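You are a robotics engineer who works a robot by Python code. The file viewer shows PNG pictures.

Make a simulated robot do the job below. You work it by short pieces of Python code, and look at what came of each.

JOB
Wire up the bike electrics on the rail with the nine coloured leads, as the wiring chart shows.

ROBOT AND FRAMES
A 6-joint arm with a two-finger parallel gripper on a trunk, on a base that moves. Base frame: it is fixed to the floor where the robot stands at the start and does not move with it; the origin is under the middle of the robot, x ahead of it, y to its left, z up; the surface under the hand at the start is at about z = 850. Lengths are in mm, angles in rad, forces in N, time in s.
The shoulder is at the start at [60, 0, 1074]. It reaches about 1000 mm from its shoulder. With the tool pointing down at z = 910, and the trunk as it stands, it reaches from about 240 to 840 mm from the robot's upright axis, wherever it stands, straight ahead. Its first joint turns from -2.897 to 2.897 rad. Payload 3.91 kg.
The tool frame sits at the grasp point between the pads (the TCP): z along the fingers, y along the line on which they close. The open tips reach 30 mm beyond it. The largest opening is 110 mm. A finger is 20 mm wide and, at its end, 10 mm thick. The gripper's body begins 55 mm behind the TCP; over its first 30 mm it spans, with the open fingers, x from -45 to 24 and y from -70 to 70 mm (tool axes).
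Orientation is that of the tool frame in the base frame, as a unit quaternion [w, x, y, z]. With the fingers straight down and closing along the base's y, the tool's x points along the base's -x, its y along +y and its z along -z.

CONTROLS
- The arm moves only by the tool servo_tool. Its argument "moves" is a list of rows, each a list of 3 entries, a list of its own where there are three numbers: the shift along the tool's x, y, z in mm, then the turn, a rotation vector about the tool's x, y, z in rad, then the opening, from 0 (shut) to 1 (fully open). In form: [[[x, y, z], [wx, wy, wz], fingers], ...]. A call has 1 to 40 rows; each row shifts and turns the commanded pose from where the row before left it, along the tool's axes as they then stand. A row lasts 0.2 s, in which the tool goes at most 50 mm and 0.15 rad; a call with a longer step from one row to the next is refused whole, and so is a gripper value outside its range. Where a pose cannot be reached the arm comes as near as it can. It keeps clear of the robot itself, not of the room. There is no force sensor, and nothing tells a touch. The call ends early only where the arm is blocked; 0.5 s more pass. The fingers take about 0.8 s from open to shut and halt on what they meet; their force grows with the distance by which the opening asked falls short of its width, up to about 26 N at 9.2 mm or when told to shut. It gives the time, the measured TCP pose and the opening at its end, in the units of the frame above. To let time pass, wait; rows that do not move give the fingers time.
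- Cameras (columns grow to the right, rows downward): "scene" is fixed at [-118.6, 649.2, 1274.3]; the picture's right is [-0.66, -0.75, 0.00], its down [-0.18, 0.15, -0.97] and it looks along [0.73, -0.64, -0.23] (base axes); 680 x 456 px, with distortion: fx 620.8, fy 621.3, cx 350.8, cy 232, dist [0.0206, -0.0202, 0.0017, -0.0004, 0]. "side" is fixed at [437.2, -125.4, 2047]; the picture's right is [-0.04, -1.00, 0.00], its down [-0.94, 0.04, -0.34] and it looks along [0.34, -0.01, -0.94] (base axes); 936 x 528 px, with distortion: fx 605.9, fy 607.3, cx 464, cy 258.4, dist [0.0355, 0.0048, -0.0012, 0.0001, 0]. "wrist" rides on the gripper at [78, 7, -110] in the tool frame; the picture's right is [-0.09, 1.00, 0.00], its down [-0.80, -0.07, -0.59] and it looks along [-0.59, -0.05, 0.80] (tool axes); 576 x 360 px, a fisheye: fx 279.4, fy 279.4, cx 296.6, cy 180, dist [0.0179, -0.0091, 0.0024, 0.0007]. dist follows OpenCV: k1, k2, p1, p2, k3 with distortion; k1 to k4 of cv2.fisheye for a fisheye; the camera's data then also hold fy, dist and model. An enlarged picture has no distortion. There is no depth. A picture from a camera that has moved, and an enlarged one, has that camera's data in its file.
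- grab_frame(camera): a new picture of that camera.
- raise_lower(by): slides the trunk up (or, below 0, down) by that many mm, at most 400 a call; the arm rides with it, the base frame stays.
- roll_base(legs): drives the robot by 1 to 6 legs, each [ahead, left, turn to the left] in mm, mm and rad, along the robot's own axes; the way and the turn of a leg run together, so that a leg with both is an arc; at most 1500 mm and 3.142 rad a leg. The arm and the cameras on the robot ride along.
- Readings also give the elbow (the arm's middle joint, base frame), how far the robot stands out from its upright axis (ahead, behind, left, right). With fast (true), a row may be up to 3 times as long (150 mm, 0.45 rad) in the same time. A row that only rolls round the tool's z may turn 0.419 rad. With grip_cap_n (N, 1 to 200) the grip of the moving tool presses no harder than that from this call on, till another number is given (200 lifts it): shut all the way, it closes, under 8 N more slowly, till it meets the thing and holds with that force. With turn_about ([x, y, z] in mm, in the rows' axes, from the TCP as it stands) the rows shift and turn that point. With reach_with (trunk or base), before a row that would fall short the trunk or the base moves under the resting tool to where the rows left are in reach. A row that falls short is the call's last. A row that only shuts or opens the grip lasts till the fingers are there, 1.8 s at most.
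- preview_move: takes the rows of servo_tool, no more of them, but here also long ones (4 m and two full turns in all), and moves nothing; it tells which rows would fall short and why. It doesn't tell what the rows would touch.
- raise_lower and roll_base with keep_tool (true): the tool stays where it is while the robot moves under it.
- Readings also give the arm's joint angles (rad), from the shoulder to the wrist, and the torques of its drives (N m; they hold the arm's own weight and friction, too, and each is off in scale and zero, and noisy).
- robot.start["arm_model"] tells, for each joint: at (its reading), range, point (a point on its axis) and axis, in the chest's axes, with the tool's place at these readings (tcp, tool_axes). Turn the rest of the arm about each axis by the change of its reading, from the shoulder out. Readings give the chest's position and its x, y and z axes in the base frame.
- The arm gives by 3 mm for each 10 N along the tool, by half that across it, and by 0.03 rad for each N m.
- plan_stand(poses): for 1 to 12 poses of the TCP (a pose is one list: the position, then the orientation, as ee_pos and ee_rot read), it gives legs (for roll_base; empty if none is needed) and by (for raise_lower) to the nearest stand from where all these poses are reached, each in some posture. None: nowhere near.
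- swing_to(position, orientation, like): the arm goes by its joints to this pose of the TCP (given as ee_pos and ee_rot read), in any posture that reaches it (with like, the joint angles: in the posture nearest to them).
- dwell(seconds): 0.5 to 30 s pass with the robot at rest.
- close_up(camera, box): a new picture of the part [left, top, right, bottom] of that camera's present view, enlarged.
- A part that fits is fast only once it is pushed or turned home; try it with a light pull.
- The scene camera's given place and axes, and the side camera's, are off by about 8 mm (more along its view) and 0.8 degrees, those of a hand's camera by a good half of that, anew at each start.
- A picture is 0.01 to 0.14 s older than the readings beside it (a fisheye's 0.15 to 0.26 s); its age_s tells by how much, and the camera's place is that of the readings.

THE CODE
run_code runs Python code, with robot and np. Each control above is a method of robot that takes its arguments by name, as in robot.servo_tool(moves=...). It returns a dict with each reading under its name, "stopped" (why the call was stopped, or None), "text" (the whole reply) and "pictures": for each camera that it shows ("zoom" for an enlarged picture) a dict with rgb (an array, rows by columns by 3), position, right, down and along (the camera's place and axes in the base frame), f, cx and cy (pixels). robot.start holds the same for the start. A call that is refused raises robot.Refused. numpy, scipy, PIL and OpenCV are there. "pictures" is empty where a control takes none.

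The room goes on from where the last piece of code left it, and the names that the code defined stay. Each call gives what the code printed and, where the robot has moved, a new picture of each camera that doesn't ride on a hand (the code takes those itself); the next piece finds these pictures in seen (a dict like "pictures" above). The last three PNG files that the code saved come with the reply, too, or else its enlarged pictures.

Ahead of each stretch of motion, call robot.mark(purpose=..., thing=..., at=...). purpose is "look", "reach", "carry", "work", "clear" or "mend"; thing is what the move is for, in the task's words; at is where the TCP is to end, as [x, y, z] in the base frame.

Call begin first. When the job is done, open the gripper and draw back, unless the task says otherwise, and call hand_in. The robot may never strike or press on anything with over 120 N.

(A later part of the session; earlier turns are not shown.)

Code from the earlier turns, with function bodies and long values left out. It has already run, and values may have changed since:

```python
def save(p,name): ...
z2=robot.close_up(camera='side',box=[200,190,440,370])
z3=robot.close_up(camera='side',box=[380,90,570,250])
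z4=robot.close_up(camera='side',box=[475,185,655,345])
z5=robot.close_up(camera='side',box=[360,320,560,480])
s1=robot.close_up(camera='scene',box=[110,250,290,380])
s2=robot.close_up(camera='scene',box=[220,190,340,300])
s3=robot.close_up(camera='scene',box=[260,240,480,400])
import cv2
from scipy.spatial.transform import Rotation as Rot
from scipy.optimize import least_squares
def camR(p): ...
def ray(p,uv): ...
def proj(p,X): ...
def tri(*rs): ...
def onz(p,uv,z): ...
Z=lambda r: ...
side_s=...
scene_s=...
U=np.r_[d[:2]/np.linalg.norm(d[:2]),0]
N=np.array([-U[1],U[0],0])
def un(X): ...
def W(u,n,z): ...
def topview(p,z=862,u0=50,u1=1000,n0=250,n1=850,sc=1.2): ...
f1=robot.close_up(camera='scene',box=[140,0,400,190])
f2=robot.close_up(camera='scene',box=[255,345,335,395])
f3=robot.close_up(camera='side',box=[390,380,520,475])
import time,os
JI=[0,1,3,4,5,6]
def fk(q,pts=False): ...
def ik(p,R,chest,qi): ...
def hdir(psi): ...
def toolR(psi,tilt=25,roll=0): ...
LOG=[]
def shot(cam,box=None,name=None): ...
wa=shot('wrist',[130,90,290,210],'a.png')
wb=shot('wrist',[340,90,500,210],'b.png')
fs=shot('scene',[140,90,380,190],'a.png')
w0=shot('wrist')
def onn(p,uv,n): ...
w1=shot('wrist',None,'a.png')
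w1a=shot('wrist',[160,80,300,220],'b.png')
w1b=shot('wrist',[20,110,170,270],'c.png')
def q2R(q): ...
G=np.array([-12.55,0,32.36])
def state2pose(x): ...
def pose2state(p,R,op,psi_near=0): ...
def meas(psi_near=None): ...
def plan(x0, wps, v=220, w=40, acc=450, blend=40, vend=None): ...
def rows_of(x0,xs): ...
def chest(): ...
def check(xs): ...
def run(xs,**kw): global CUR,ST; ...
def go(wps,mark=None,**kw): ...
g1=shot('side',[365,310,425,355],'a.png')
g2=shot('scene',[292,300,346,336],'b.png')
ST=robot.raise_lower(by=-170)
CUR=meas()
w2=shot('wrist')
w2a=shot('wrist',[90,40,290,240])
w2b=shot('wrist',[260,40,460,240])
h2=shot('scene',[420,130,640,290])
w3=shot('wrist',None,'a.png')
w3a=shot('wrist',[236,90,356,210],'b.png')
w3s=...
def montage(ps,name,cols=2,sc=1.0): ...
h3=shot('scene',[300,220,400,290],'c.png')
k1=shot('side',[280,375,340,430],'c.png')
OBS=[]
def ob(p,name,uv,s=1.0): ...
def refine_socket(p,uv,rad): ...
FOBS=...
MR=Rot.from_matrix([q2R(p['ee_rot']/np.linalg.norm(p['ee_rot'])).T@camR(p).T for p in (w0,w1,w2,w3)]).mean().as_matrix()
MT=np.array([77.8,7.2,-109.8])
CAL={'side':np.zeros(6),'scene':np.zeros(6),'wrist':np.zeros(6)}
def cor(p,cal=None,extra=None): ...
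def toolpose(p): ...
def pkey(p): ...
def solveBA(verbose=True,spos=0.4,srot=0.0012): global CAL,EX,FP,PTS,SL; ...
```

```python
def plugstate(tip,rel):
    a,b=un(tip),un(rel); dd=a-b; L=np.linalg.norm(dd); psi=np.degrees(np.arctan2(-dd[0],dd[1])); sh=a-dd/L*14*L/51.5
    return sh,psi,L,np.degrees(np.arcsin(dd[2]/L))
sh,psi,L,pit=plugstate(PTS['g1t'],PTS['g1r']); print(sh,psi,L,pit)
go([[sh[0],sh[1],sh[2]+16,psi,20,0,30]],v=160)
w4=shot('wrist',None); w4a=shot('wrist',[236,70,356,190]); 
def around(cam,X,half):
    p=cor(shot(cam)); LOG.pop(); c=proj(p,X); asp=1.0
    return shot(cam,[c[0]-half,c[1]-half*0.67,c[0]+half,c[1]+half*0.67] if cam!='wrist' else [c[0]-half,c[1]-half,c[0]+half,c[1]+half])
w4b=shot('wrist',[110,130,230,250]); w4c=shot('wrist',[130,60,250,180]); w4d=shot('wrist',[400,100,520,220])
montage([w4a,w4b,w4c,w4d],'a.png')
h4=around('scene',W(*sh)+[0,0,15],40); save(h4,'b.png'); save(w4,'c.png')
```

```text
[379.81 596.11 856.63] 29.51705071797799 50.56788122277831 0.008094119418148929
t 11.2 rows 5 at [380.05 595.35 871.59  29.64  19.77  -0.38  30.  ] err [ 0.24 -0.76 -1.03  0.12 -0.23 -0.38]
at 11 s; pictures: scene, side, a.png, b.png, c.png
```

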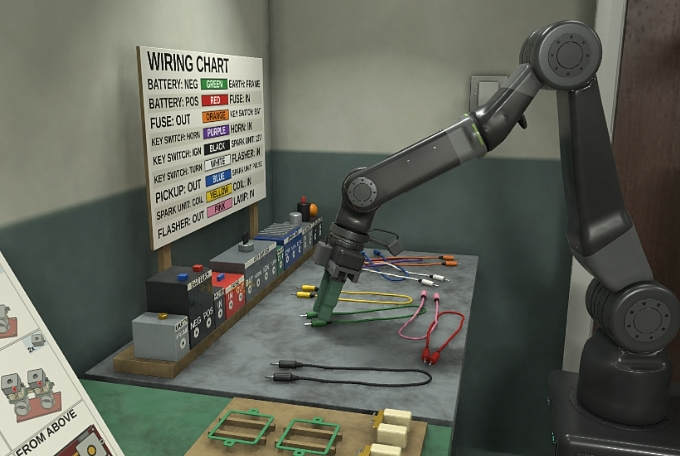

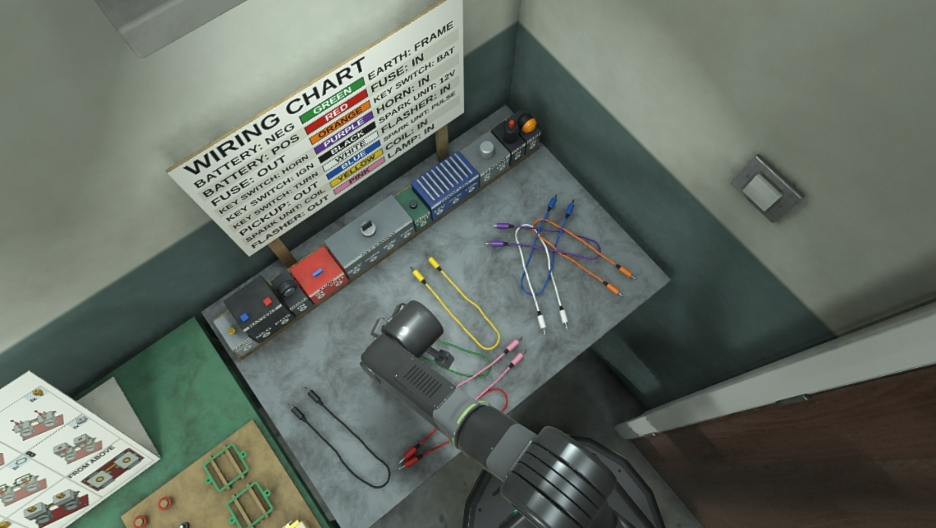

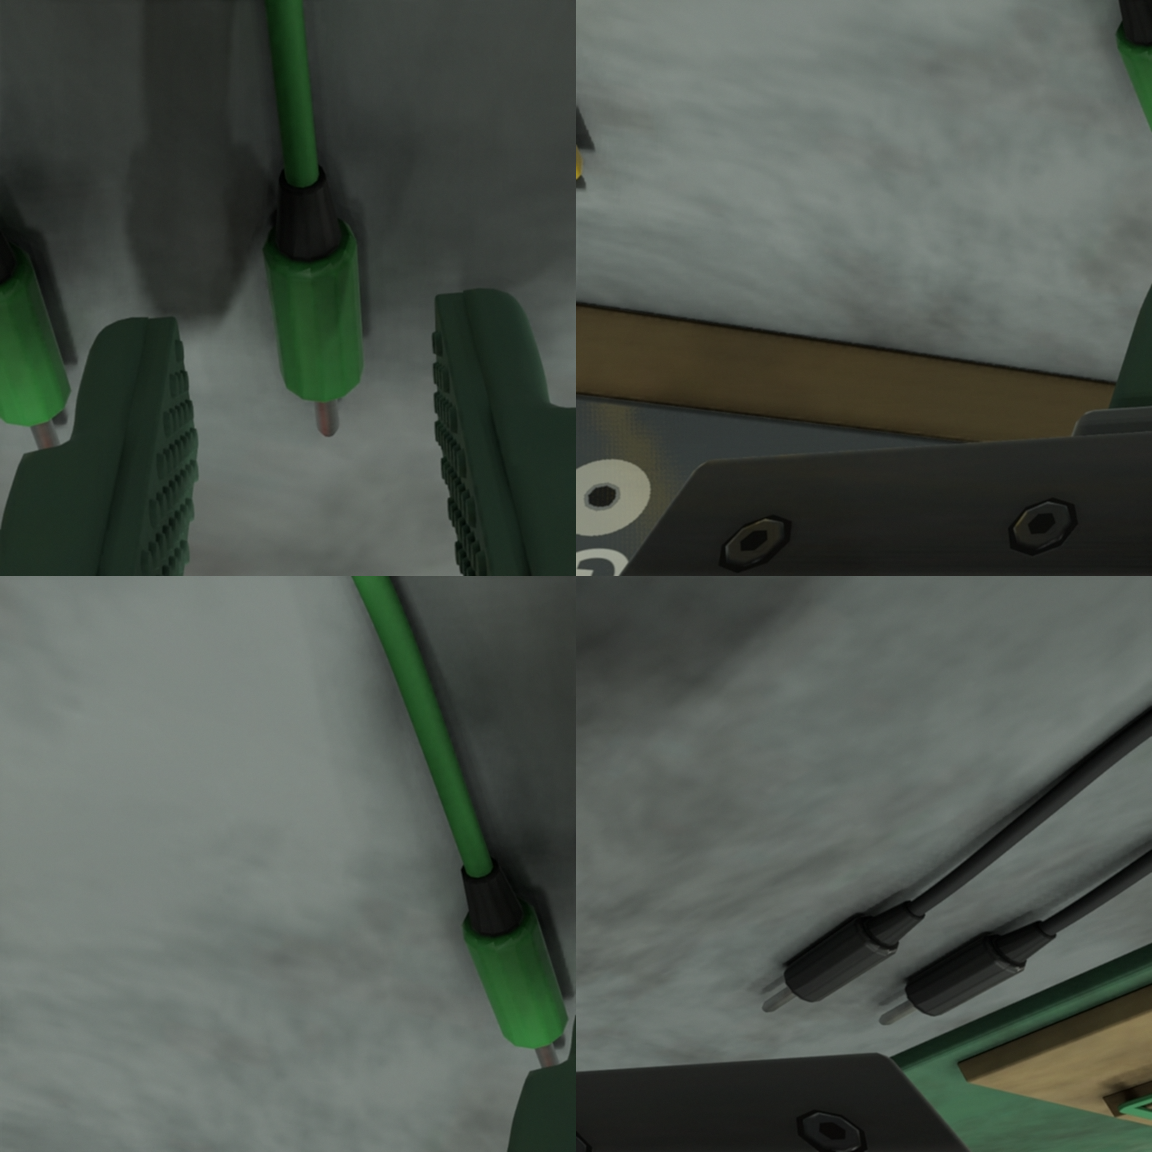

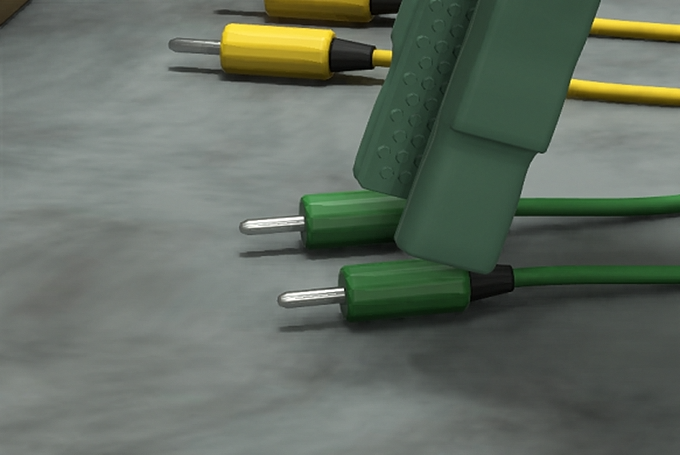

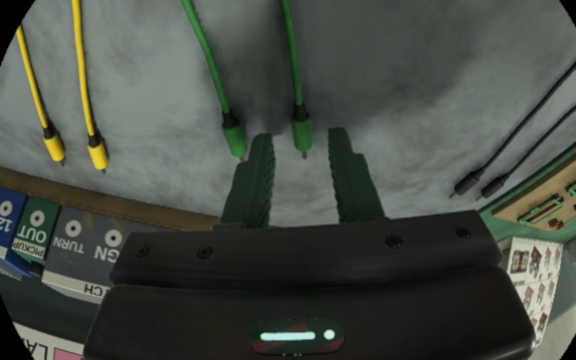

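```python
time.sleep(0.5)
w4e=shot('wrist',[236,70,356,190]); print(w4a['f'],w3a['f'],w4e['age_s'],w4a['age_s'],w4e['position'],w4a['position'],w4e['along'],w4a['along'])
g=lambda p:cv2.cvtColor(p['rgb'],cv2.COLOR_RGB2GRAY).astype(np.float32)
print(cv2.phaseCorrelate(g(w4a)[150:450,240:400],g(w4e)[150:450,240:400]),cv2.phaseCorrelate(g(w4a)[280:576,0:220],g(w4e)[280:576,0:220]))
print('finger w3',[proj(w4a,ray(w3a,uv)[1]@camR(w3a).T@camR(w4a)*100+w4a['position']) for uv in ((157,219),(456,194))])
print('finger w3 later',[proj(w4a,ray(p,uv)[1]@camR(p).T@camR(w4a)*100+w4a['position']) for p,uv in ((w3s[4],(420,555)),(w3s[5],(151,538)))])
montage([w4a,w4e],'a.png')
```

```text
1254.5 1277.5 0.242 0.242 [644.6 -83.6 973.7] [644.6 -83.6 973.7] [ 0.4   0.73 -0.56] [ 0.4   0.73 -0.56]
((0.02941368357582519, 0.025451480805259052), 1.0180660769144694) ((0.48933539906275314, -0.00913291283401918), 0.9487471214011863)
finger w3 [array([159.31, 318.27]), array([452.93, 293.72])]
finger w3 later [array([159.57, 317.91]), array([452.96, 293.1 ])]
at 11 s; pictures: a.png
```

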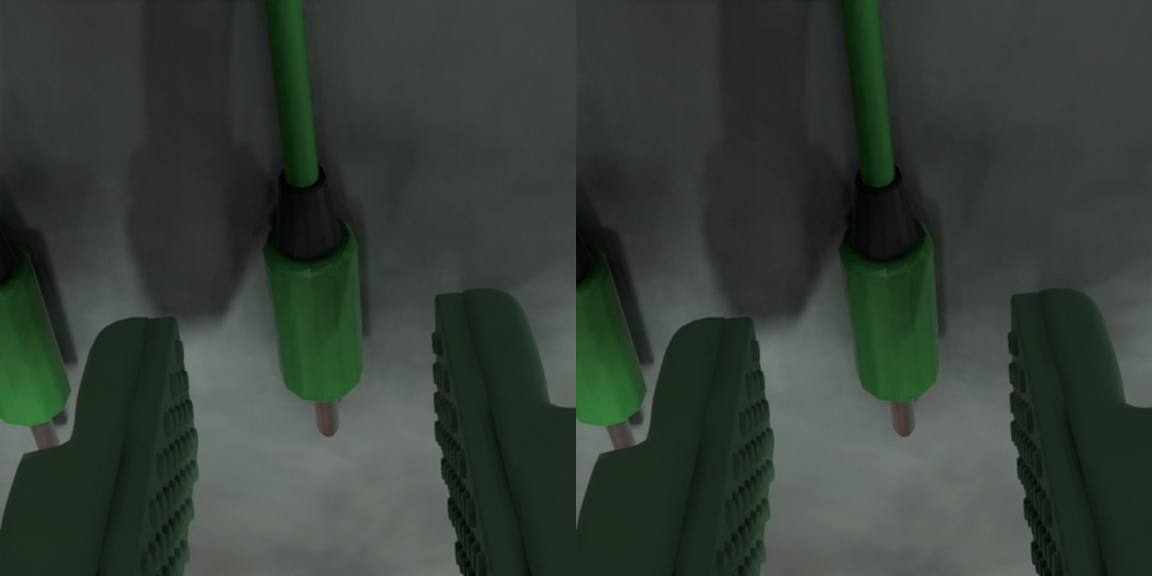

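```python
FOBS=[f for f in FOBS if f[0] is not w3a]+[(w4a,1,-1,(176,317)),(w4a,1,1,(436,295))]
h4['w']=w4; h3['w']=w3
ob(w4a,'g1t',(328,434),2); ob(w4b,'S8',(26,496),0.7); ob(w4d,'k2t',(189,434),1.5); ob(w4d,'k1t',(305,446),1.5); ob(w4d,'k2r',(342,333),2); ob(w4d,'k1r',(471,352),2)
ob(w4,'S9',refine_socket(w4,(73,228),9),0.4); ob(w4,'S10',refine_socket(w4,(38,218),9),0.4)
OBS=[o for o in OBS if not(o[0] is w3s[4] and o[1][-1]=='r')]
ob(w3s[4],'g1r',(420.5,323),1.5); ob(w3s[4],'g2r',(260,339),1.5); ob(w4a,'g1r',(302,177),2)
solveBA(spos=0.5,srot=0.0018)
t,R=toolpose(w4); c=cor(w4); print('cam in tool',R.T@(c['position']-t))
for sx in (1,-1):
    for sy in (1,-1): print(sx,sy,proj(cor(h4),t+R@[sx*9.5,sy*16,30]),proj(cor(h4),t+R@[sx*9.5,sy*24,30]))
print(pose2state(t,R,30),CUR,plugstate(PTS['g1t'],PTS['g1r']))
```

```text
side None [] rms 0.43
scene None [] rms 0.06
scene None [] rms 0.06
side None [] rms 0.09
wrist 20 [] rms 0.28
wrist 21 [] rms 0.08
wrist 22 [] rms 0.08
wrist 11 [] rms 0.57
side 12 [] rms 0.77
scene 13 [] rms 0.69
wrist 24 [] rms 0.70
wrist 19 [] rms 0.64
side 29 [] rms 0.70
scene None [] rms 0.44
wrist 26 [] rms 0.94
wrist 10 [('k2t', (-2.1, 2.6))] rms 1.75
side None [] rms 0.93
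scene None [] rms 0.46
wrist 15 [] rms 0.70
wrist 27 [] rms 0.21
side None [] rms 0.56
scene 17 [] rms 0.56
wrist 23 [] rms 0.62
wrist 31 [] rms 1.38
wrist 32 [] rms 0.14
wrist 34 [] rms 0.99
wrist 30 [] rms 0.32
finger 0 [ 0.52 -0.61]
finger 0 [ 0.48 -0.15]
finger 1 [1.18 0.1 ]
finger 1 [-0.83  0.99]
finger 10 [-0.44 -0.24]
finger 10 [ 0.12 -1.03]
finger 3 [ 1.22 -2.01]
finger 3 [ 0.73 -1.31]
finger 3 [5.26 1.64]
finger 31 [-0.39  0.28]
finger 31 [-0.2   0.51]
side [ 1.75  0.49 -2.89] [ 0.2  -0.27  0.08]
scene [-5.62  5.61 -1.9 ] [-0.08 -0.44 -0.46]
wrist [-2.25 -1.02 -0.62] [-0.16 -0.33  0.1 ]
sock [168.24 730.55 892.65   0.32  42.2    0.01] sd [0.79 0.73 0.79 0.07 0.08 0.03] finger [ 9.65  1.   29.98] sd wrist [0.27 0.42 0.65] [0.12 0.09 0.07]
(np.float64(193.6), np.float64(58.3), np.float64(1348.7)) [-0.68  0.33 -0.05] [-0.02 -0.01 -0.09]
(np.float64(193.8), np.float64(57.0), np.float64(1180.0)) [ 0.11 -0.31  0.03] [0.09 0.04 0.04]
(np.float64(613.2), np.float64(-95.6), np.float64(1054.7)) [ 0.07  0.05 -0.7 ] [-0.08 -0.09  0.01]
(np.float64(644.6), np.float64(-83.6), np.float64(973.7)) [ 0.34 -0.07  0.57] [-0.01  0.04 -0.05]
g1r [396.45 567.21 854.5 ]
g1t [371.5  611.04 854.55]
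g2r [432.49 587.52 854.42]
g2t [408.91 632.06 854.39]
k1r [178.22 554.53 853.95]
k1t [169.36 603.84 853.84]
k2r [219.83 561.93 854.07]
k2t [210.88 611.3  853.96]
o1 [872.66 379.61 853.41]
o2 [826.72 368.03 853.74]
pA [709.51 658.12 852.71]
pB [674.29 632.63 852.55]
r1t [275.74 384.99 853.59]
r2t [268.25 376.93 854.09]
w1 [689.34 385.2  854.63]
w2 [648.22 403.78 853.22]
y1 [560.64 689.88 854.36]
y2 [517.97 686.33 854.25]
cam in tool [  79.18    5.06 -109.69]
1 1 [477.16 258.26] [486.17 272.08]
1 -1 [442.35 204.83] [433.93 191.92]
-1 1 [392.52 236.94] [400.99 250.69]
-1 -1 [359.8  183.79] [351.89 170.95]
[381.58 596.33 870.59  29.56  19.83  -0.25  30.  ] [379.81 596.11 872.63  29.52  20.     0.    30.  ] (array([378.29, 599.13, 854.54]), np.float64(29.64774684362877), np.float64(50.438974019861746), np.float64(0.06073390748694488))
at 11 s; pictures: none, as the robot has not moved
```

```python
POSES=[]
def camstate(p,ex=None):
    t,R=toolpose(cor(p,{'wrist':np.zeros(6)},ex)); return pose2state(t,R,p['opening'],CUR[3])
est=camstate(w4,EX[pkey(w4)]); sh,psi,L,pit=plugstate(PTS['g1t'],PTS['g1r'])
off=est-CUR; print('off',off)
tg=np.r_[sh+[0,0,0.2],psi,20,0,30]-np.r_[off[:6],0]
xs=list(plan(CUR,[tg],v=60,acc=200)); c=tg.copy(); c[6]=0; xs.append(c)
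run(xs); time.sleep(0.4); print(ST['opening'])
w5=shot('wrist'); w5a=shot('wrist',[256,110,346,200],'a.png'); h5=around('scene',W(*sh)+[0,0,8],40); save(h5,'b.png'); print(camstate(w5))
```

```text
off [ 1.16  0.45 -2.36  0.09 -0.15 -0.24  0.  ]
t 12.8 rows 4 at [376.94 598.72 857.37  29.7   19.97   0.18  10.4 ] err [-0.19  0.04  0.28  0.15 -0.18 -0.06]
10.4
[377.72 598.11 855.14  29.64  20.08   0.3   10.4 ]
at 13 s; pictures: scene, side, a.png, b.png
```

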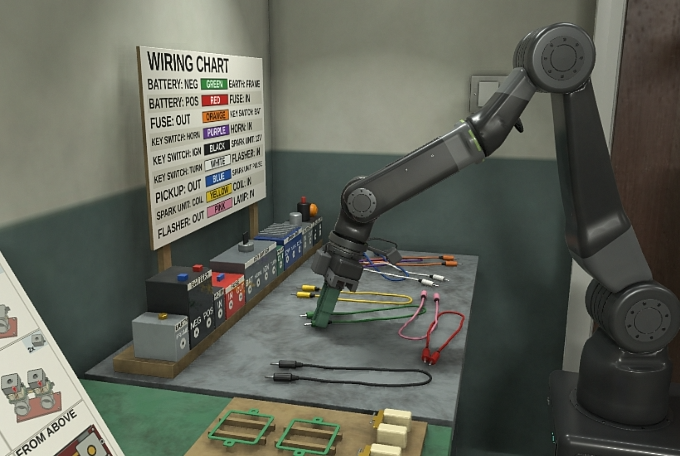

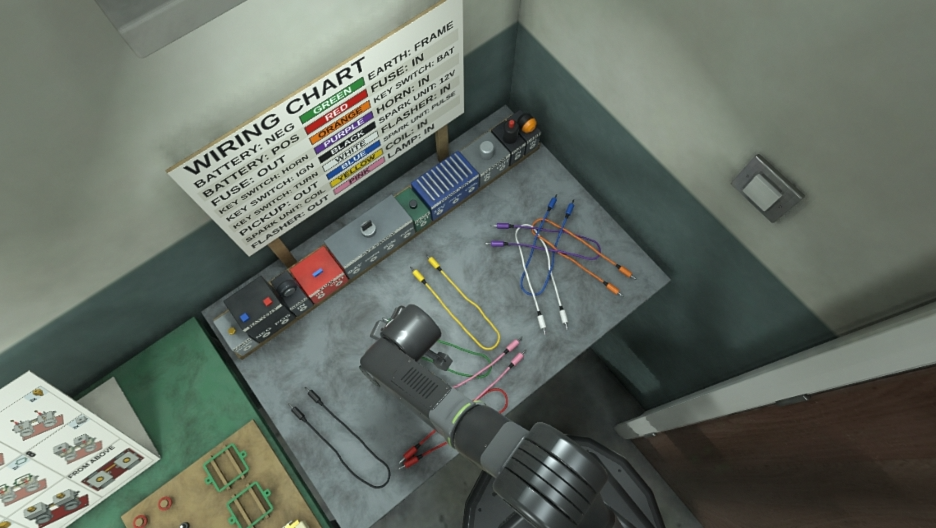

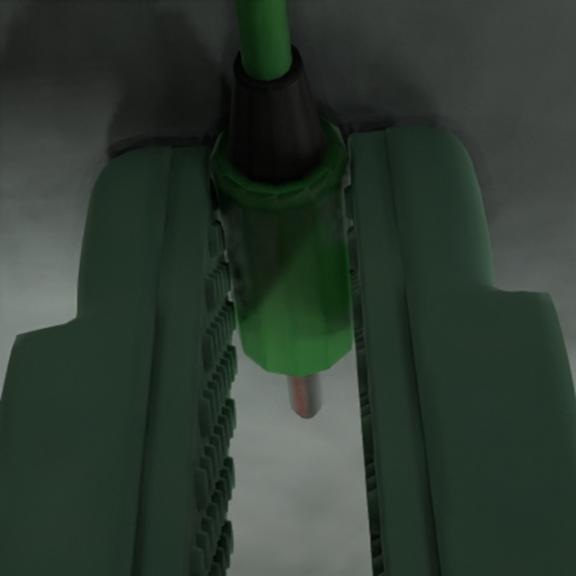

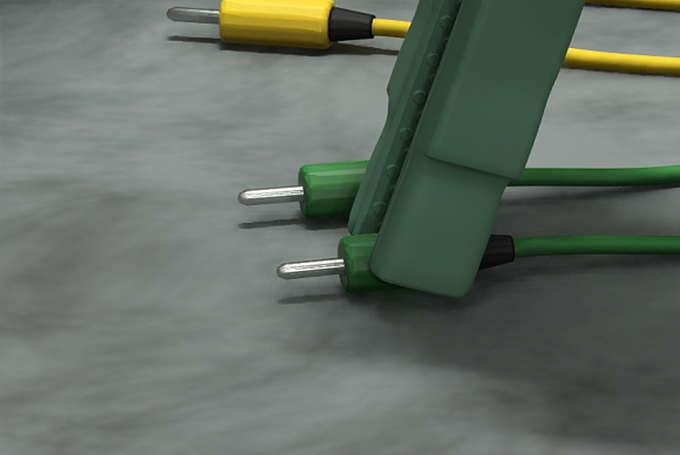

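```python
def sock(i): return un(PTS[f'S{i}'])
PSI0=-np.degrees(np.arctan2(SL[3],SL[4]))*-1   # socket axis heading in the rail frame
print(PSI0)
OFF=np.array([0.8,-0.2,-2.1,0.1,-0.1,-0.1,0])
def cmd(x): return np.array(x,float)-OFF
s=sock(0)
go([cmd([372,612,885,26,20,0,0]),cmd([s[0]+25,s[1]-52,s[2]+4,6,20,0,0]),cmd([s[0],s[1]-21,s[2],PSI0,20,0,0])],mark=('carry','green lead to EARTH FRAME'),v=150,blend=[30,40])
time.sleep(0.4)
w6=shot('wrist',None,'c.png'); w6a=shot('wrist',[256,110,346,200]); w6b=shot('wrist',[150,110,260,220]); montage([w6a,w6b],'a.png'); h6=around('scene',W(*s)-N*20,35); save(h6,'b.png'); print(camstate(w6),s)
```

```text
0.4302799572334026
t 15.5 rows 11 at [167.4  709.64 895.22   0.3   20.33  -0.36  10.4 ] err [-0.04 -0.11  0.46 -0.03  0.23 -0.46]
[168.16 709.55 894.78   0.29  20.16  -0.13  10.4 ] [168.24 730.55 892.65]
at 15 s; pictures: scene, side, c.png, a.png, b.png
```

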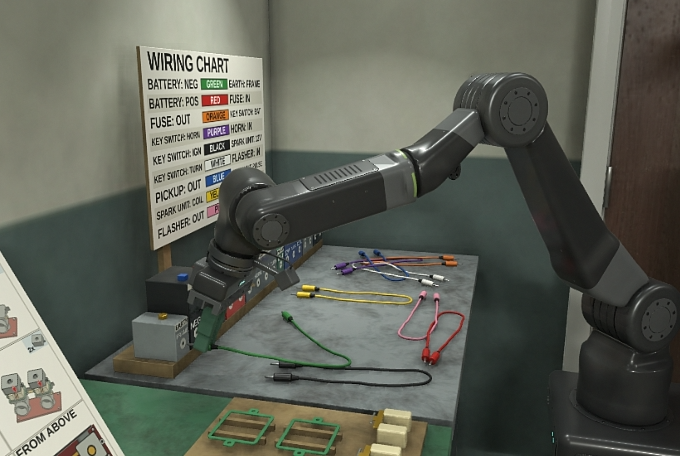

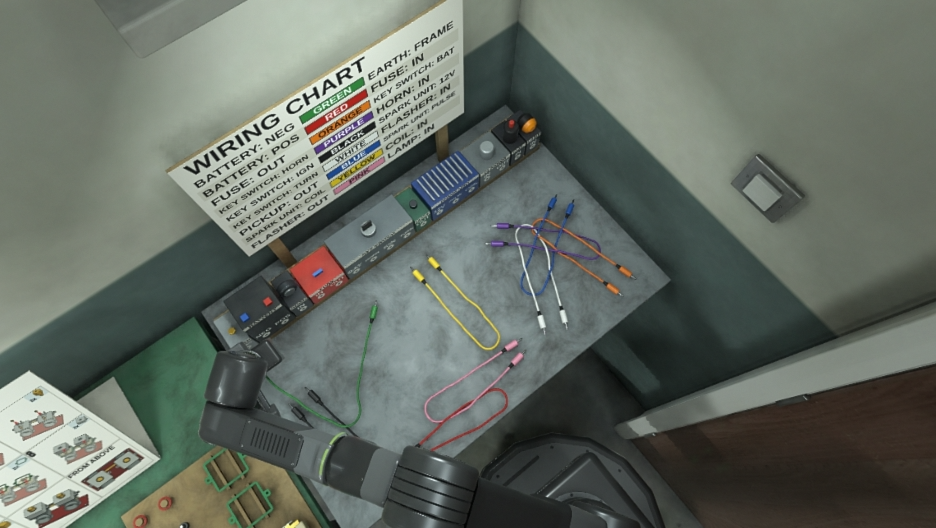

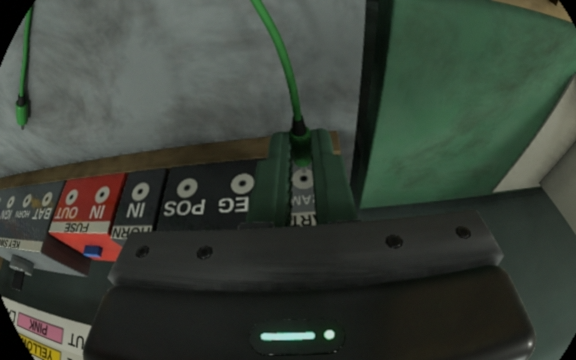

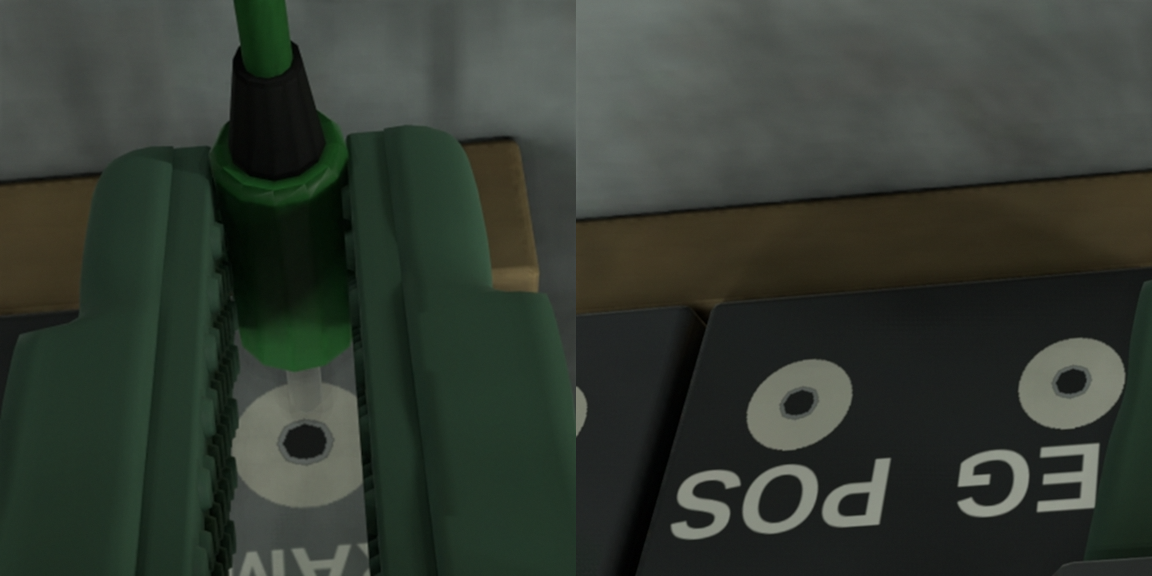

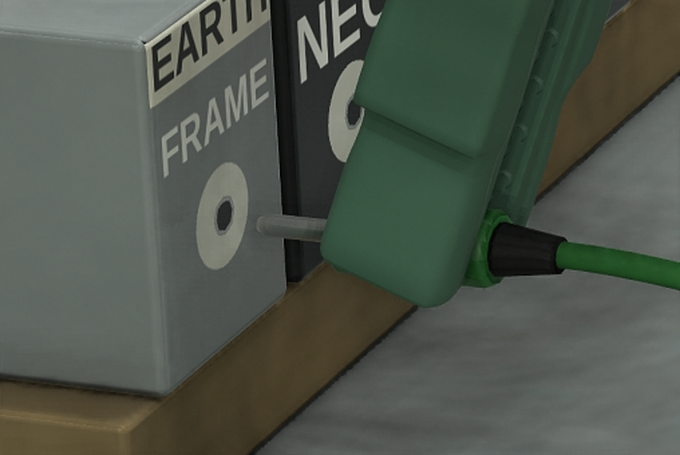

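```python
ob(w6a,'S0',(305,441),0.7); ob(w6b,'S1',refine_socket(w6b,(495,382),40),0.5); ob(w6b,'S2',refine_socket(w6b,(223,403),40),0.5); ob(h6,'S0',(224,215.5),0.7)
for i,uv in ((3,(142,191)),(4,(102,194)),(5,(72,197))): ob(w6,f'S{i}',refine_socket(w6,uv,10),0.3)
ob(w5a,'g1t',(306,414),3)
solveBA(verbose=False,spos=0.5,srot=0.0018)
cw=cor(w6a,None,EX[pkey(w6a)]); cs=cor(h6)
hole,e1=tri(ray(cw,(305,441)),ray(cs,(224,215.5))); tipc,e2=tri(ray(cw,(304,402)),ray(cs,(266,225))); relc,e3=tri(ray(cw,(267,58)),ray(cs,(561,255)))
print(un(hole),e1,un(tipc),e2,un(relc),e3,sock(0)); d=un(tipc)-un(relc); print(np.linalg.norm(d),np.degrees(np.arctan2(-d[0],d[1])),np.degrees(np.arctan2(d[2],d[1])))
est=camstate(w6,EX[pkey(w6)]); print(est,est-CUR)
t,R=toolpose(cor(w6,{'wrist':np.zeros(6)},EX[pkey(w6)])); print('tip in tool',R.T@(tipc-t),'nominal',G+12*np.array([-np.cos(np.radians(20)),0,np.sin(np.radians(20))]))
```

```text
side [ 1.36  0.36 -1.99] [ 0.18 -0.25  0.1 ]
scene [-5.77  5.36 -1.25] [-0.1  -0.42 -0.42]
wrist [-2.26 -1.08 -0.49] [-0.17 -0.32  0.1 ]
sock [168.42 730.27 892.91   0.3   42.16   0.01] sd [0.48 0.59 0.59 0.05 0.07 0.03] finger [ 9.64  0.97 29.99] sd wrist [0.25 0.39 0.6 ] [0.11 0.08 0.07]
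[168.41 730.21 892.84] [0.059836587509486255, 0.059836587509500674] [168.07 723.12 892.41] [0.270357852563021, 0.270357852563138] [168.13 674.18 892.79] [0.03330167958785003, 0.033301679587788346] [168.42 730.27 892.91]
48.93707597339291 0.07115265478451673 -0.45258599853573983
[167.89 709.61 894.38   0.36  20.13  -0.16  10.4 ] [ 0.45 -0.14 -0.37  0.03  0.03 -0.26 10.4 ]
tip in tool [-24.55  -0.27  38.86] nominal [-23.83   0.    36.46]
at 15 s; pictures: none, as the robot has not moved
```

```python
HN=un(hdir(PSI0))
d=un(hole)-un(tipc); x1=CUR.copy(); x1[:3]+=[d[0]+HN[0]*-3,3,d[2]]; x2=x1.copy(); x2[:3]+=HN*(d[1]-3+12+2.0)
tq0=np.array(ST['joint torques'])
go([x1,x2],mark=('work','green plug into EARTH FRAME'),v=25,acc=100,blend=2); time.sleep(0.4)
print(np.array(ST['joint torques'])-tq0)
w7=shot('wrist'); w7a=shot('wrist',[256,110,346,200],'a.png'); h7=around('scene',W(*s)-N*20,35); save(h7,'b.png'); print(camstate(w7)-CUR)
```

```text
t 16.9 rows 6 at [168.45 726.4  895.22   0.16  19.33   0.03  10.4 ] err [ 0.79 -4.44  0.04 -0.17 -0.77 -0.07]
[ 2.27 -0.67 -0.13 -3.28 -0.95 -2.25 -0.05]
[ 0.24 -5.06  0.32 -0.06 -0.75 -0.1  10.4 ]
at 17 s; pictures: scene, side, a.png, b.png
```

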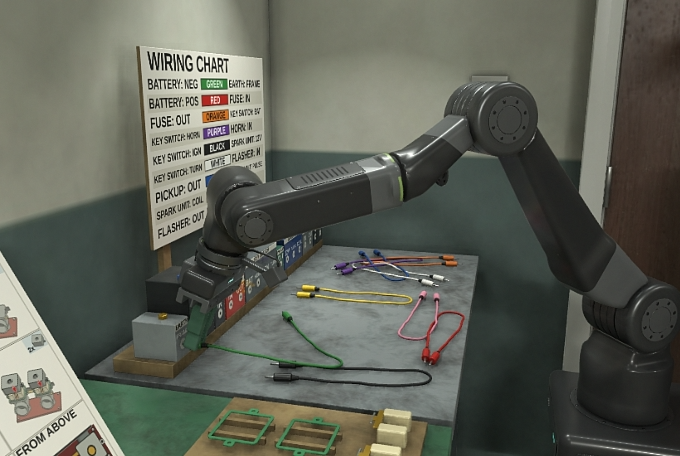

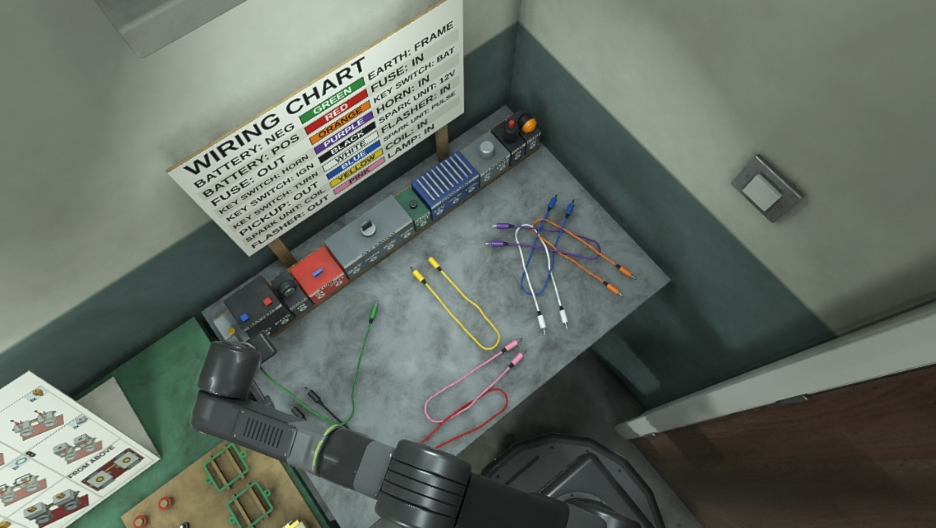

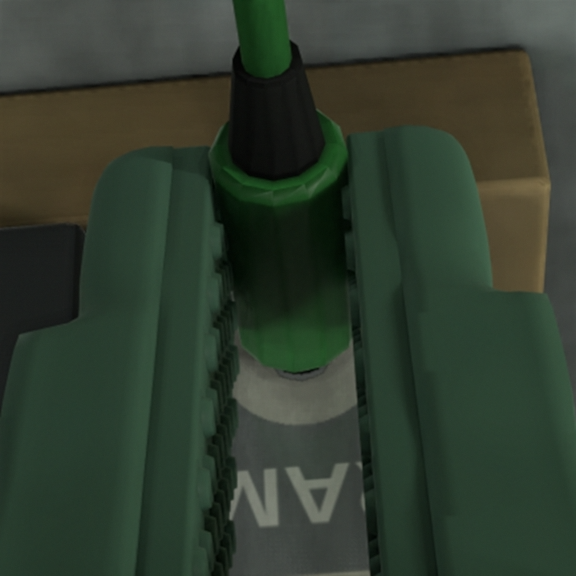

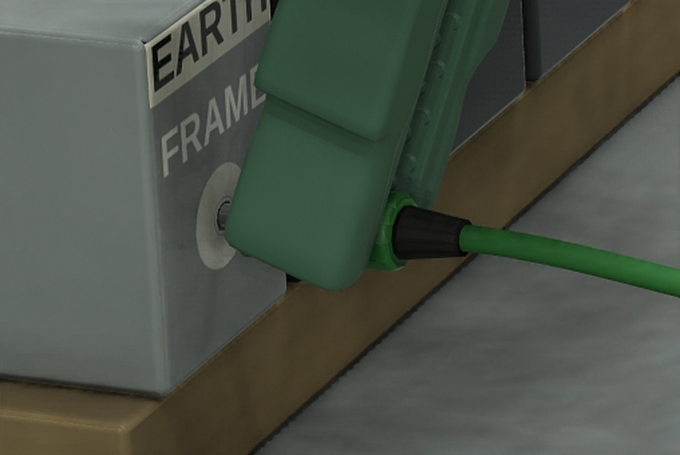

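```python
def force(dt):
    q=np.array(ST['joint angles']); p,R=fk(q); ps=p+R@G; J=[]
    for i in JI:
        q2=q.copy(); q2[i]+=1e-4; a,b=fk(q2); J.append((a+b@G-ps)/1e-4/1000)
    J=np.array(J); w=np.array([1,0.5,0.7,2,3,1.]); F=np.linalg.lstsq(J*w[:,None],np.array(dt)[JI]*w,rcond=None)[0]
    return un(chest()[1]@F)
def relpos(h,uv,u): 
    o,d=ray(cor(h),uv); return un(o+d*((u-o@U)/(d@U)))
print(force(np.array(ST['joint torques'])-tq0), relpos(h7,(464,237),168.2),relpos(h6,(561,255),168.2))
x3=CUR.copy(); x3[:3]+=HN*4.5; x3[4]+=0.8
go([x3],v=20,acc=100); time.sleep(0.4)
print(force(np.array(ST['joint torques'])-tq0))
w8=shot('wrist'); w8a=shot('wrist',[256,110,346,200],'a.png'); h8=around('scene',W(*s)-N*20,35); save(h8,'b.png'); print(camstate(w8)-CUR)
```

```text
[-1.93 11.1   0.18] [168.2  690.05 893.86] [168.2  674.19 892.74]
t 17.5 rows 3 at [168.69 729.05 896.08   0.26  19.74   0.3   10.4 ] err [ 1.06 -6.29  0.9  -0.07 -1.16  0.2 ]
[-1.63 13.61  0.57]
[ 0.58 -6.41 -1.08 -0.14 -1.23  0.25 10.4 ]
at 18 s; pictures: scene, side, a.png, b.png
```

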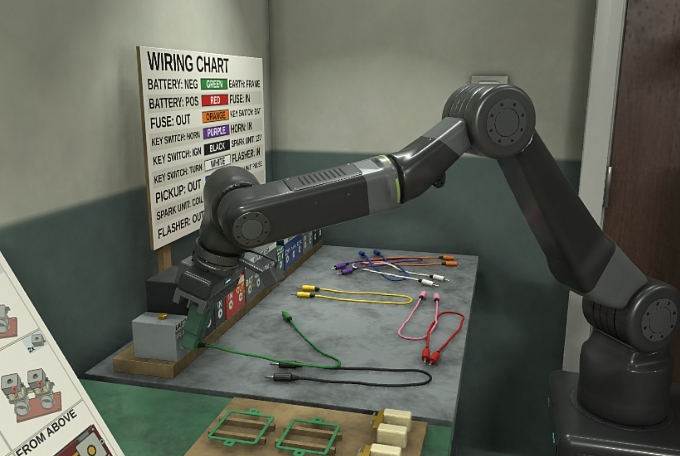

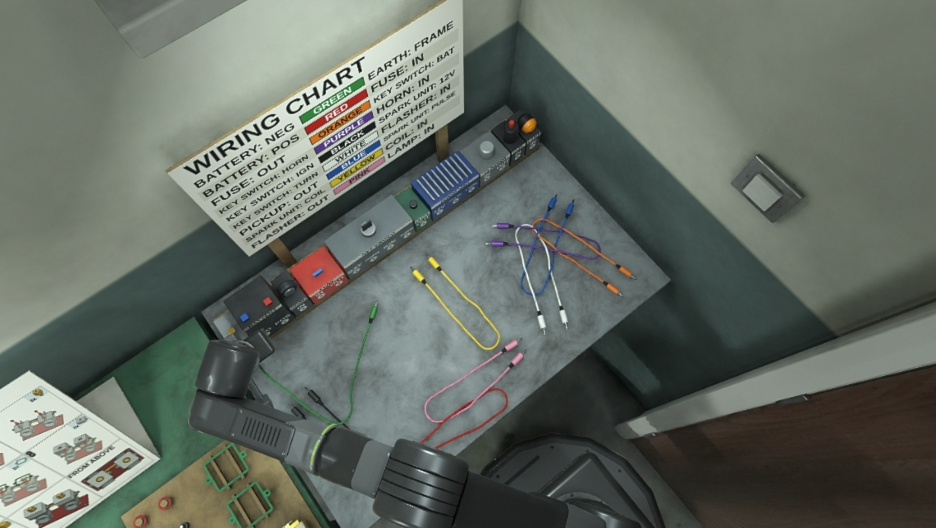

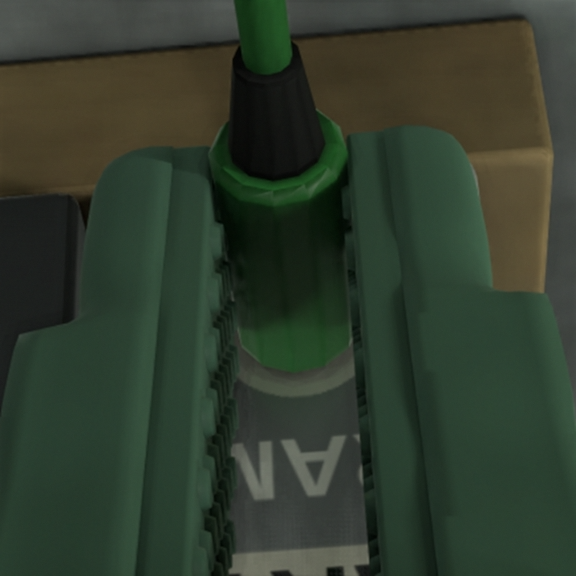

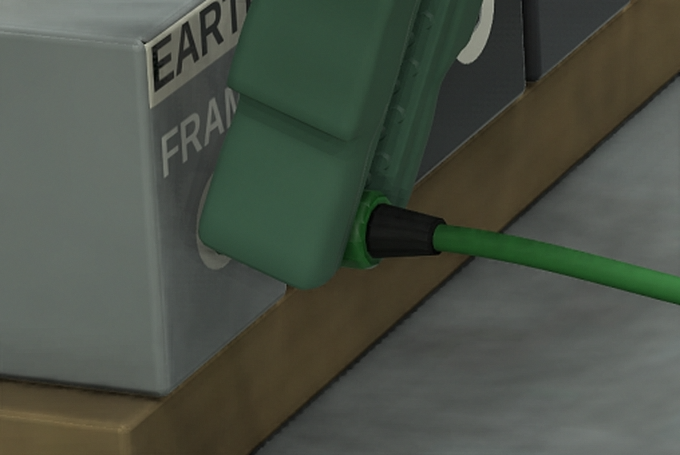

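```python
print('home',relpos(h8,(438,236),168.2))
x4=CUR.copy(); x4[:3]-=HN*8.2; x4[4]-=1.0
robot.mark(purpose='work',thing='light pull on the green plug',at=[float(a) for a in state2pose(x4)[0]])
go([x4],v=25,acc=100); time.sleep(0.4)
print(force(np.array(ST['joint torques'])-tq0))
w9=shot('wrist'); w9a=shot('wrist',[256,110,346,200],'a.png'); h9=around('scene',W(*s)-N*20,35); save(h9,'b.png'); print(camstate(w9)-CUR)
sd=shot('side',[340,280,420,350],'c.png')
```

```text
home [168.2  694.36 893.54]
t 18.3 rows 3 at [168.7  728.96 895.95   0.2   20.15   0.18  10.4 ] err [ 1.01  1.82  0.76 -0.13  0.25  0.08]
[-0.3  -5.27  1.08]
[ 2.1   1.64 -0.41 -0.24  0.32  0.23 10.4 ]
at 18 s; pictures: scene, side, a.png, b.png, c.png
```

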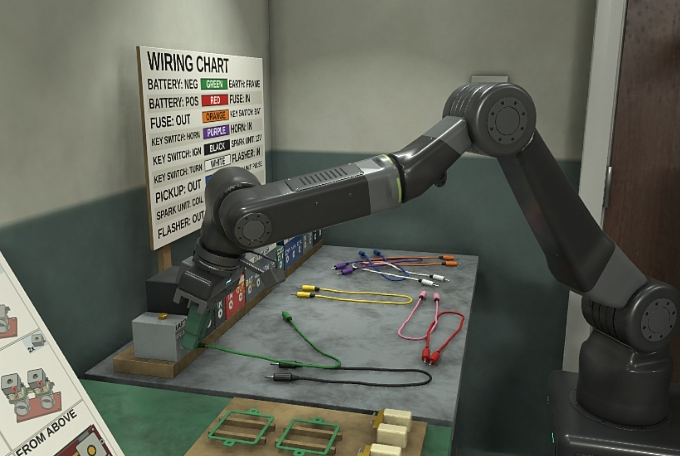

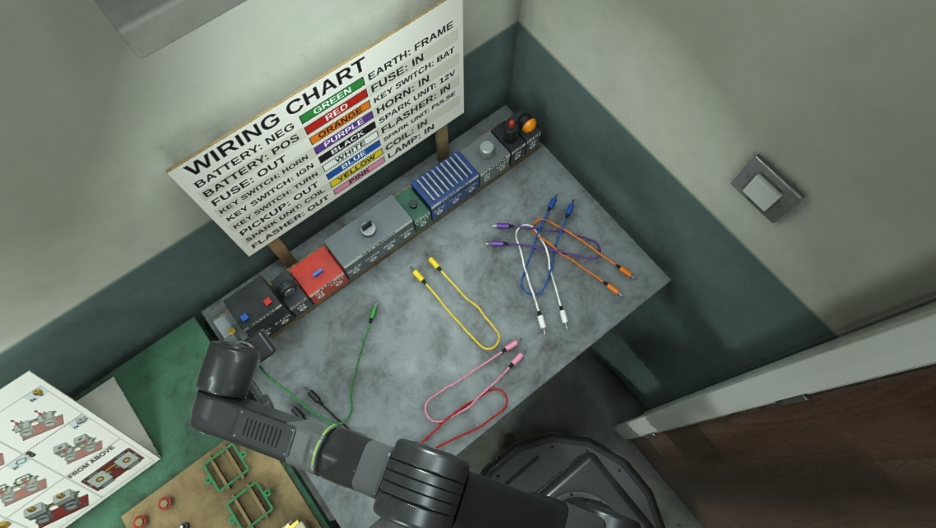

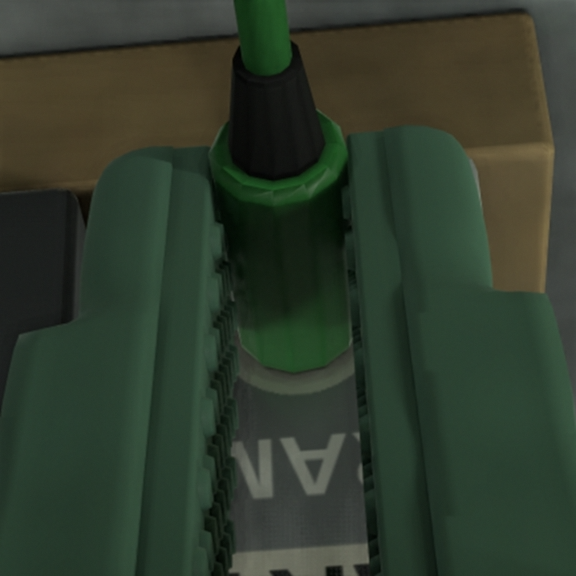

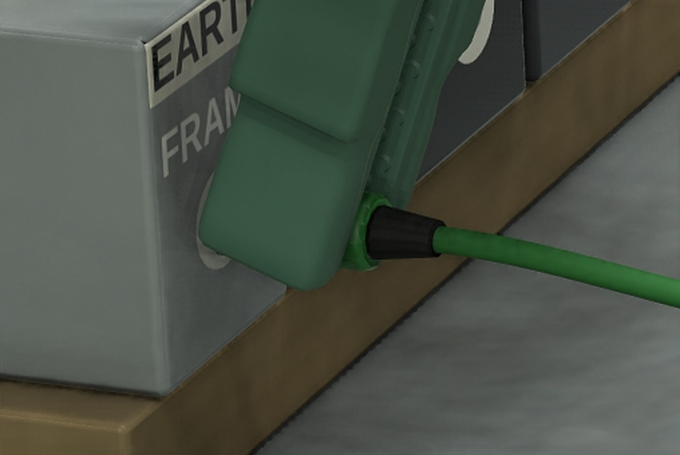

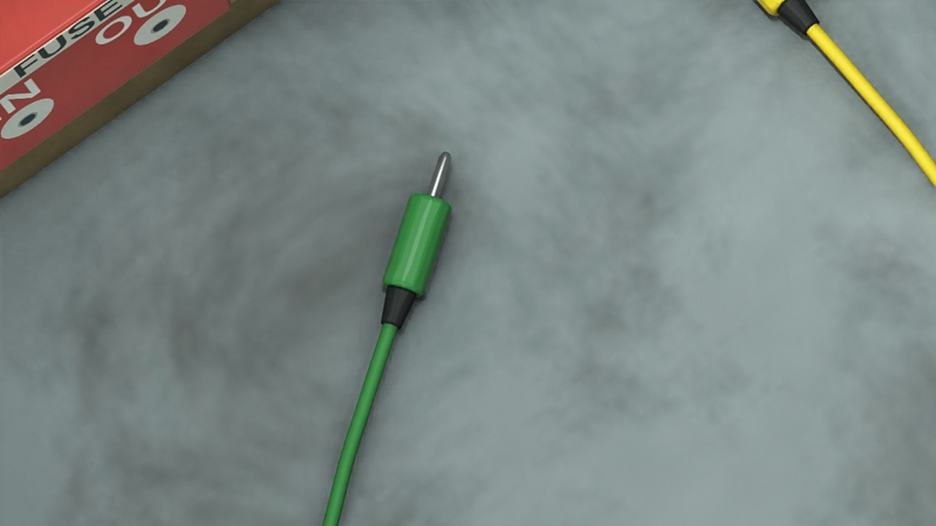

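```python
OFF=np.array([0.5,0,-0.5,0,0,-0.05,0]); ZP=854.6
def locate(p,tuv,ruv,z=None):
    c=cor(p); z=ZP if z is None else z
    sh,psi,L,_=plugstate(onz(c,tuv,z),onz(c,ruv,z)); print('plug',sh,'psi %.1f L %.1f'%(psi,L)); return sh,psi
def opn(op,thing):
    x=CUR.copy(); x[6]=op
    robot.mark(purpose='clear',thing=thing,at=[float(a) for a in state2pose(x)[0]]); return run([x])
def away(op=26,back=28,up=45):   # first waypoint after letting go at a socket
    x=CUR.copy(); x[1]-=back; x[2]+=up; x[6]=op; return x
def gstate(sh,psi,op,dz=0,tilt=20,roll=0): return cmd([sh[0],sh[1],sh[2]+dz,psi,tilt,roll,op])
def look(X=None,half=40):
    time.sleep(0.4); global wl,wz,hs
    wl=shot('wrist'); wz=shot('wrist',[256,110,346,200]); hs=around('scene',W(*(CUR[:3] if X is None else X)),half)
    montage([wz,hs],'a.png'); print('cam-cmd',(camstate(wl)-CUR)[:6],'opening',ST['opening'])
def shut():
    x=CUR.copy(); x[6]=0; run([x])
sh,psi=locate(sd,(445,152),(391,325))
opn(26,'green plug in EARTH FRAME')
a=away(); 
go([a,gstate(sh,psi,26,dz=55),gstate(sh,psi,26)],mark=('reach','green lead, second plug'),v=220,blend=[35,45])
look()
k=around('scene',W(*sock(0))-N*20,35); save(k,'b.png')
```

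```text
plug [410.95 660.57 854.6 ] psi -51.7 L 49.7
t 19.7 rows 1 at [168.44 727.88 894.73   0.09  19.6   -0.02  26.1 ] err [ 0.75  0.75 -0.45 -0.24 -0.3  -0.12]
t 22.2 rows 11 at [411.77 658.22 854.84 -51.94  19.88  -0.1   26.1 ] err [ 1.32 -2.35 -0.26 -0.27 -0.12 -0.15]
cam-cmd [ 1.97 -0.69  0.52 -0.29 -0.13 -0.05] opening 26.1
at 22 s; pictures: scene, side, a.png, b.png
```

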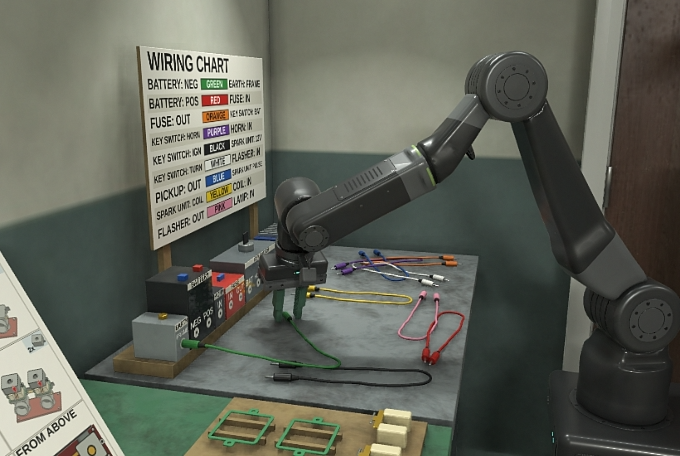

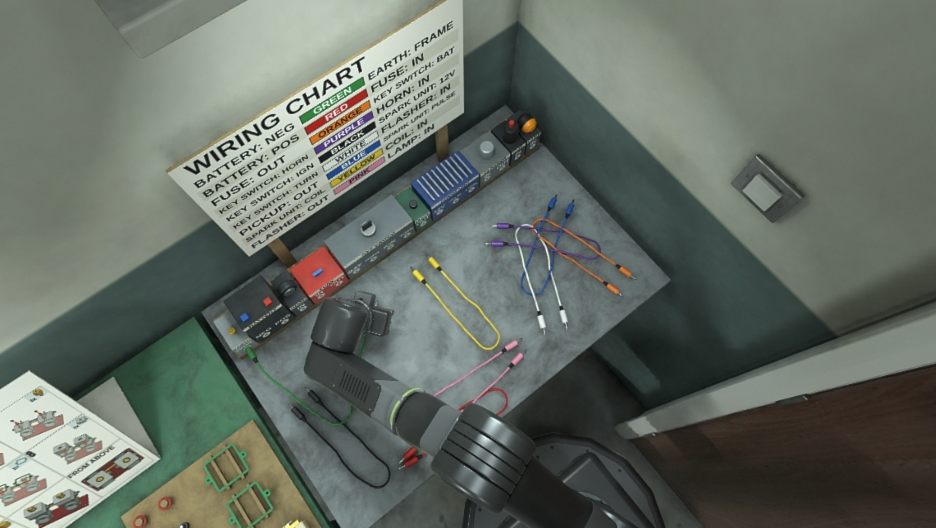

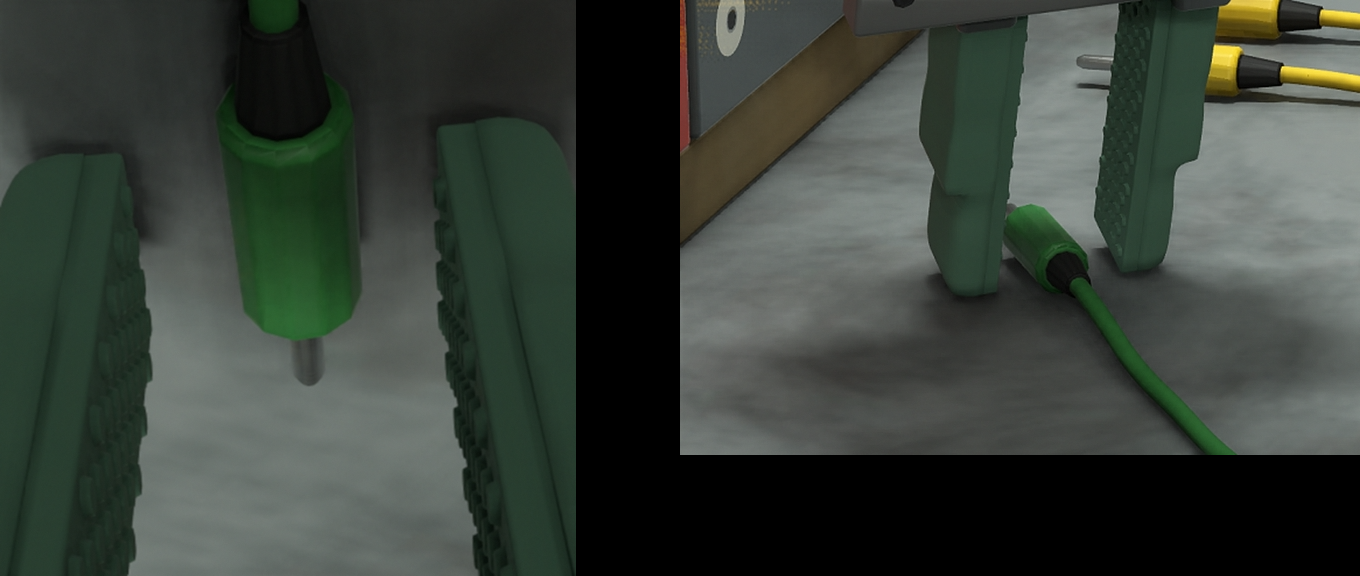

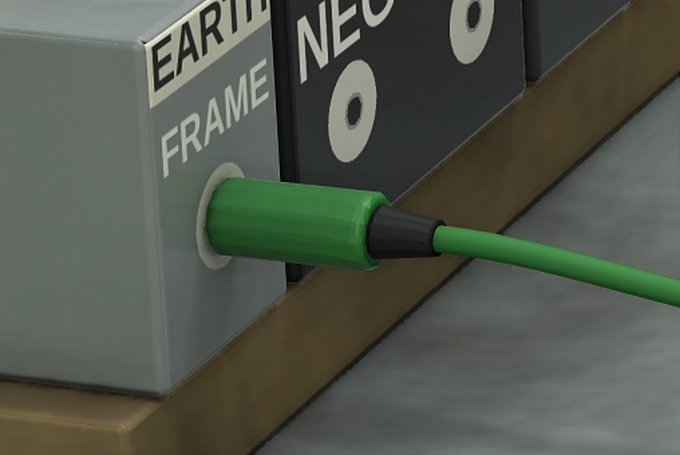

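```python
def inhand(X,p=None):
    t,R=toolpose(p or wl); v=R.T@(X-t)-G; th=np.radians(20)
    return np.array([-v[0]*np.cos(th)+v[2]*np.sin(th), v[1], -v[0]*np.sin(th)-v[2]*np.cos(th)])  # ahead, left, up from nominal shoulder
X,e=tri(ray(cor(wz),(272,14)),ray(cor(hs),(401,286))); print(un(X),e,inhand(X), 'nominal (-37,0,0)')
print('side said',inhand(W(*sh)), inhand(onz(cor(sd),(391,325),ZP)))
t,R=toolpose(wl)
for sy in (1,-1): print(proj(cor(hs),t+R@[9.6,sy*14,30]))
print(un(onz(cor(wz),(309,369),ZP)),un(onz(cor(wz),(272,14),ZP)),un(onz(cor(sd),(445,152),ZP)),un(onz(cor(sd),(391,325),ZP)),un(onz(cor(hs),(401,286),ZP)))
print('first grasp',inhand(onz(cor(w5a),(305,402),ZP),w5),inhand(onz(cor(w5a),(267,62),ZP),w5), inhand(tipc,w6))
```

```text
[379.38 635.78 855.72] [0.6733670376653305, 0.6733670376653376] [-40.87   1.38   0.01] nominal (-37,0,0)
side said [-0.74  1.45 -1.02] [-36.96   1.27  -1.1 ]
[318.97 288.66]
[443.6  269.46]
[417.41 664.58 854.6 ] [380.16 635.63 854.6 ] [421.56 668.95 854.6 ] [382.53 638.1  854.6 ] [382.47 637.55 854.6 ]
first grasp [11.92 -0.13 -0.56] [-35.93  -0.01  -0.49] [13.56  0.02 -2.41]
at 22 s; pictures: none, as the robot has not moved
```

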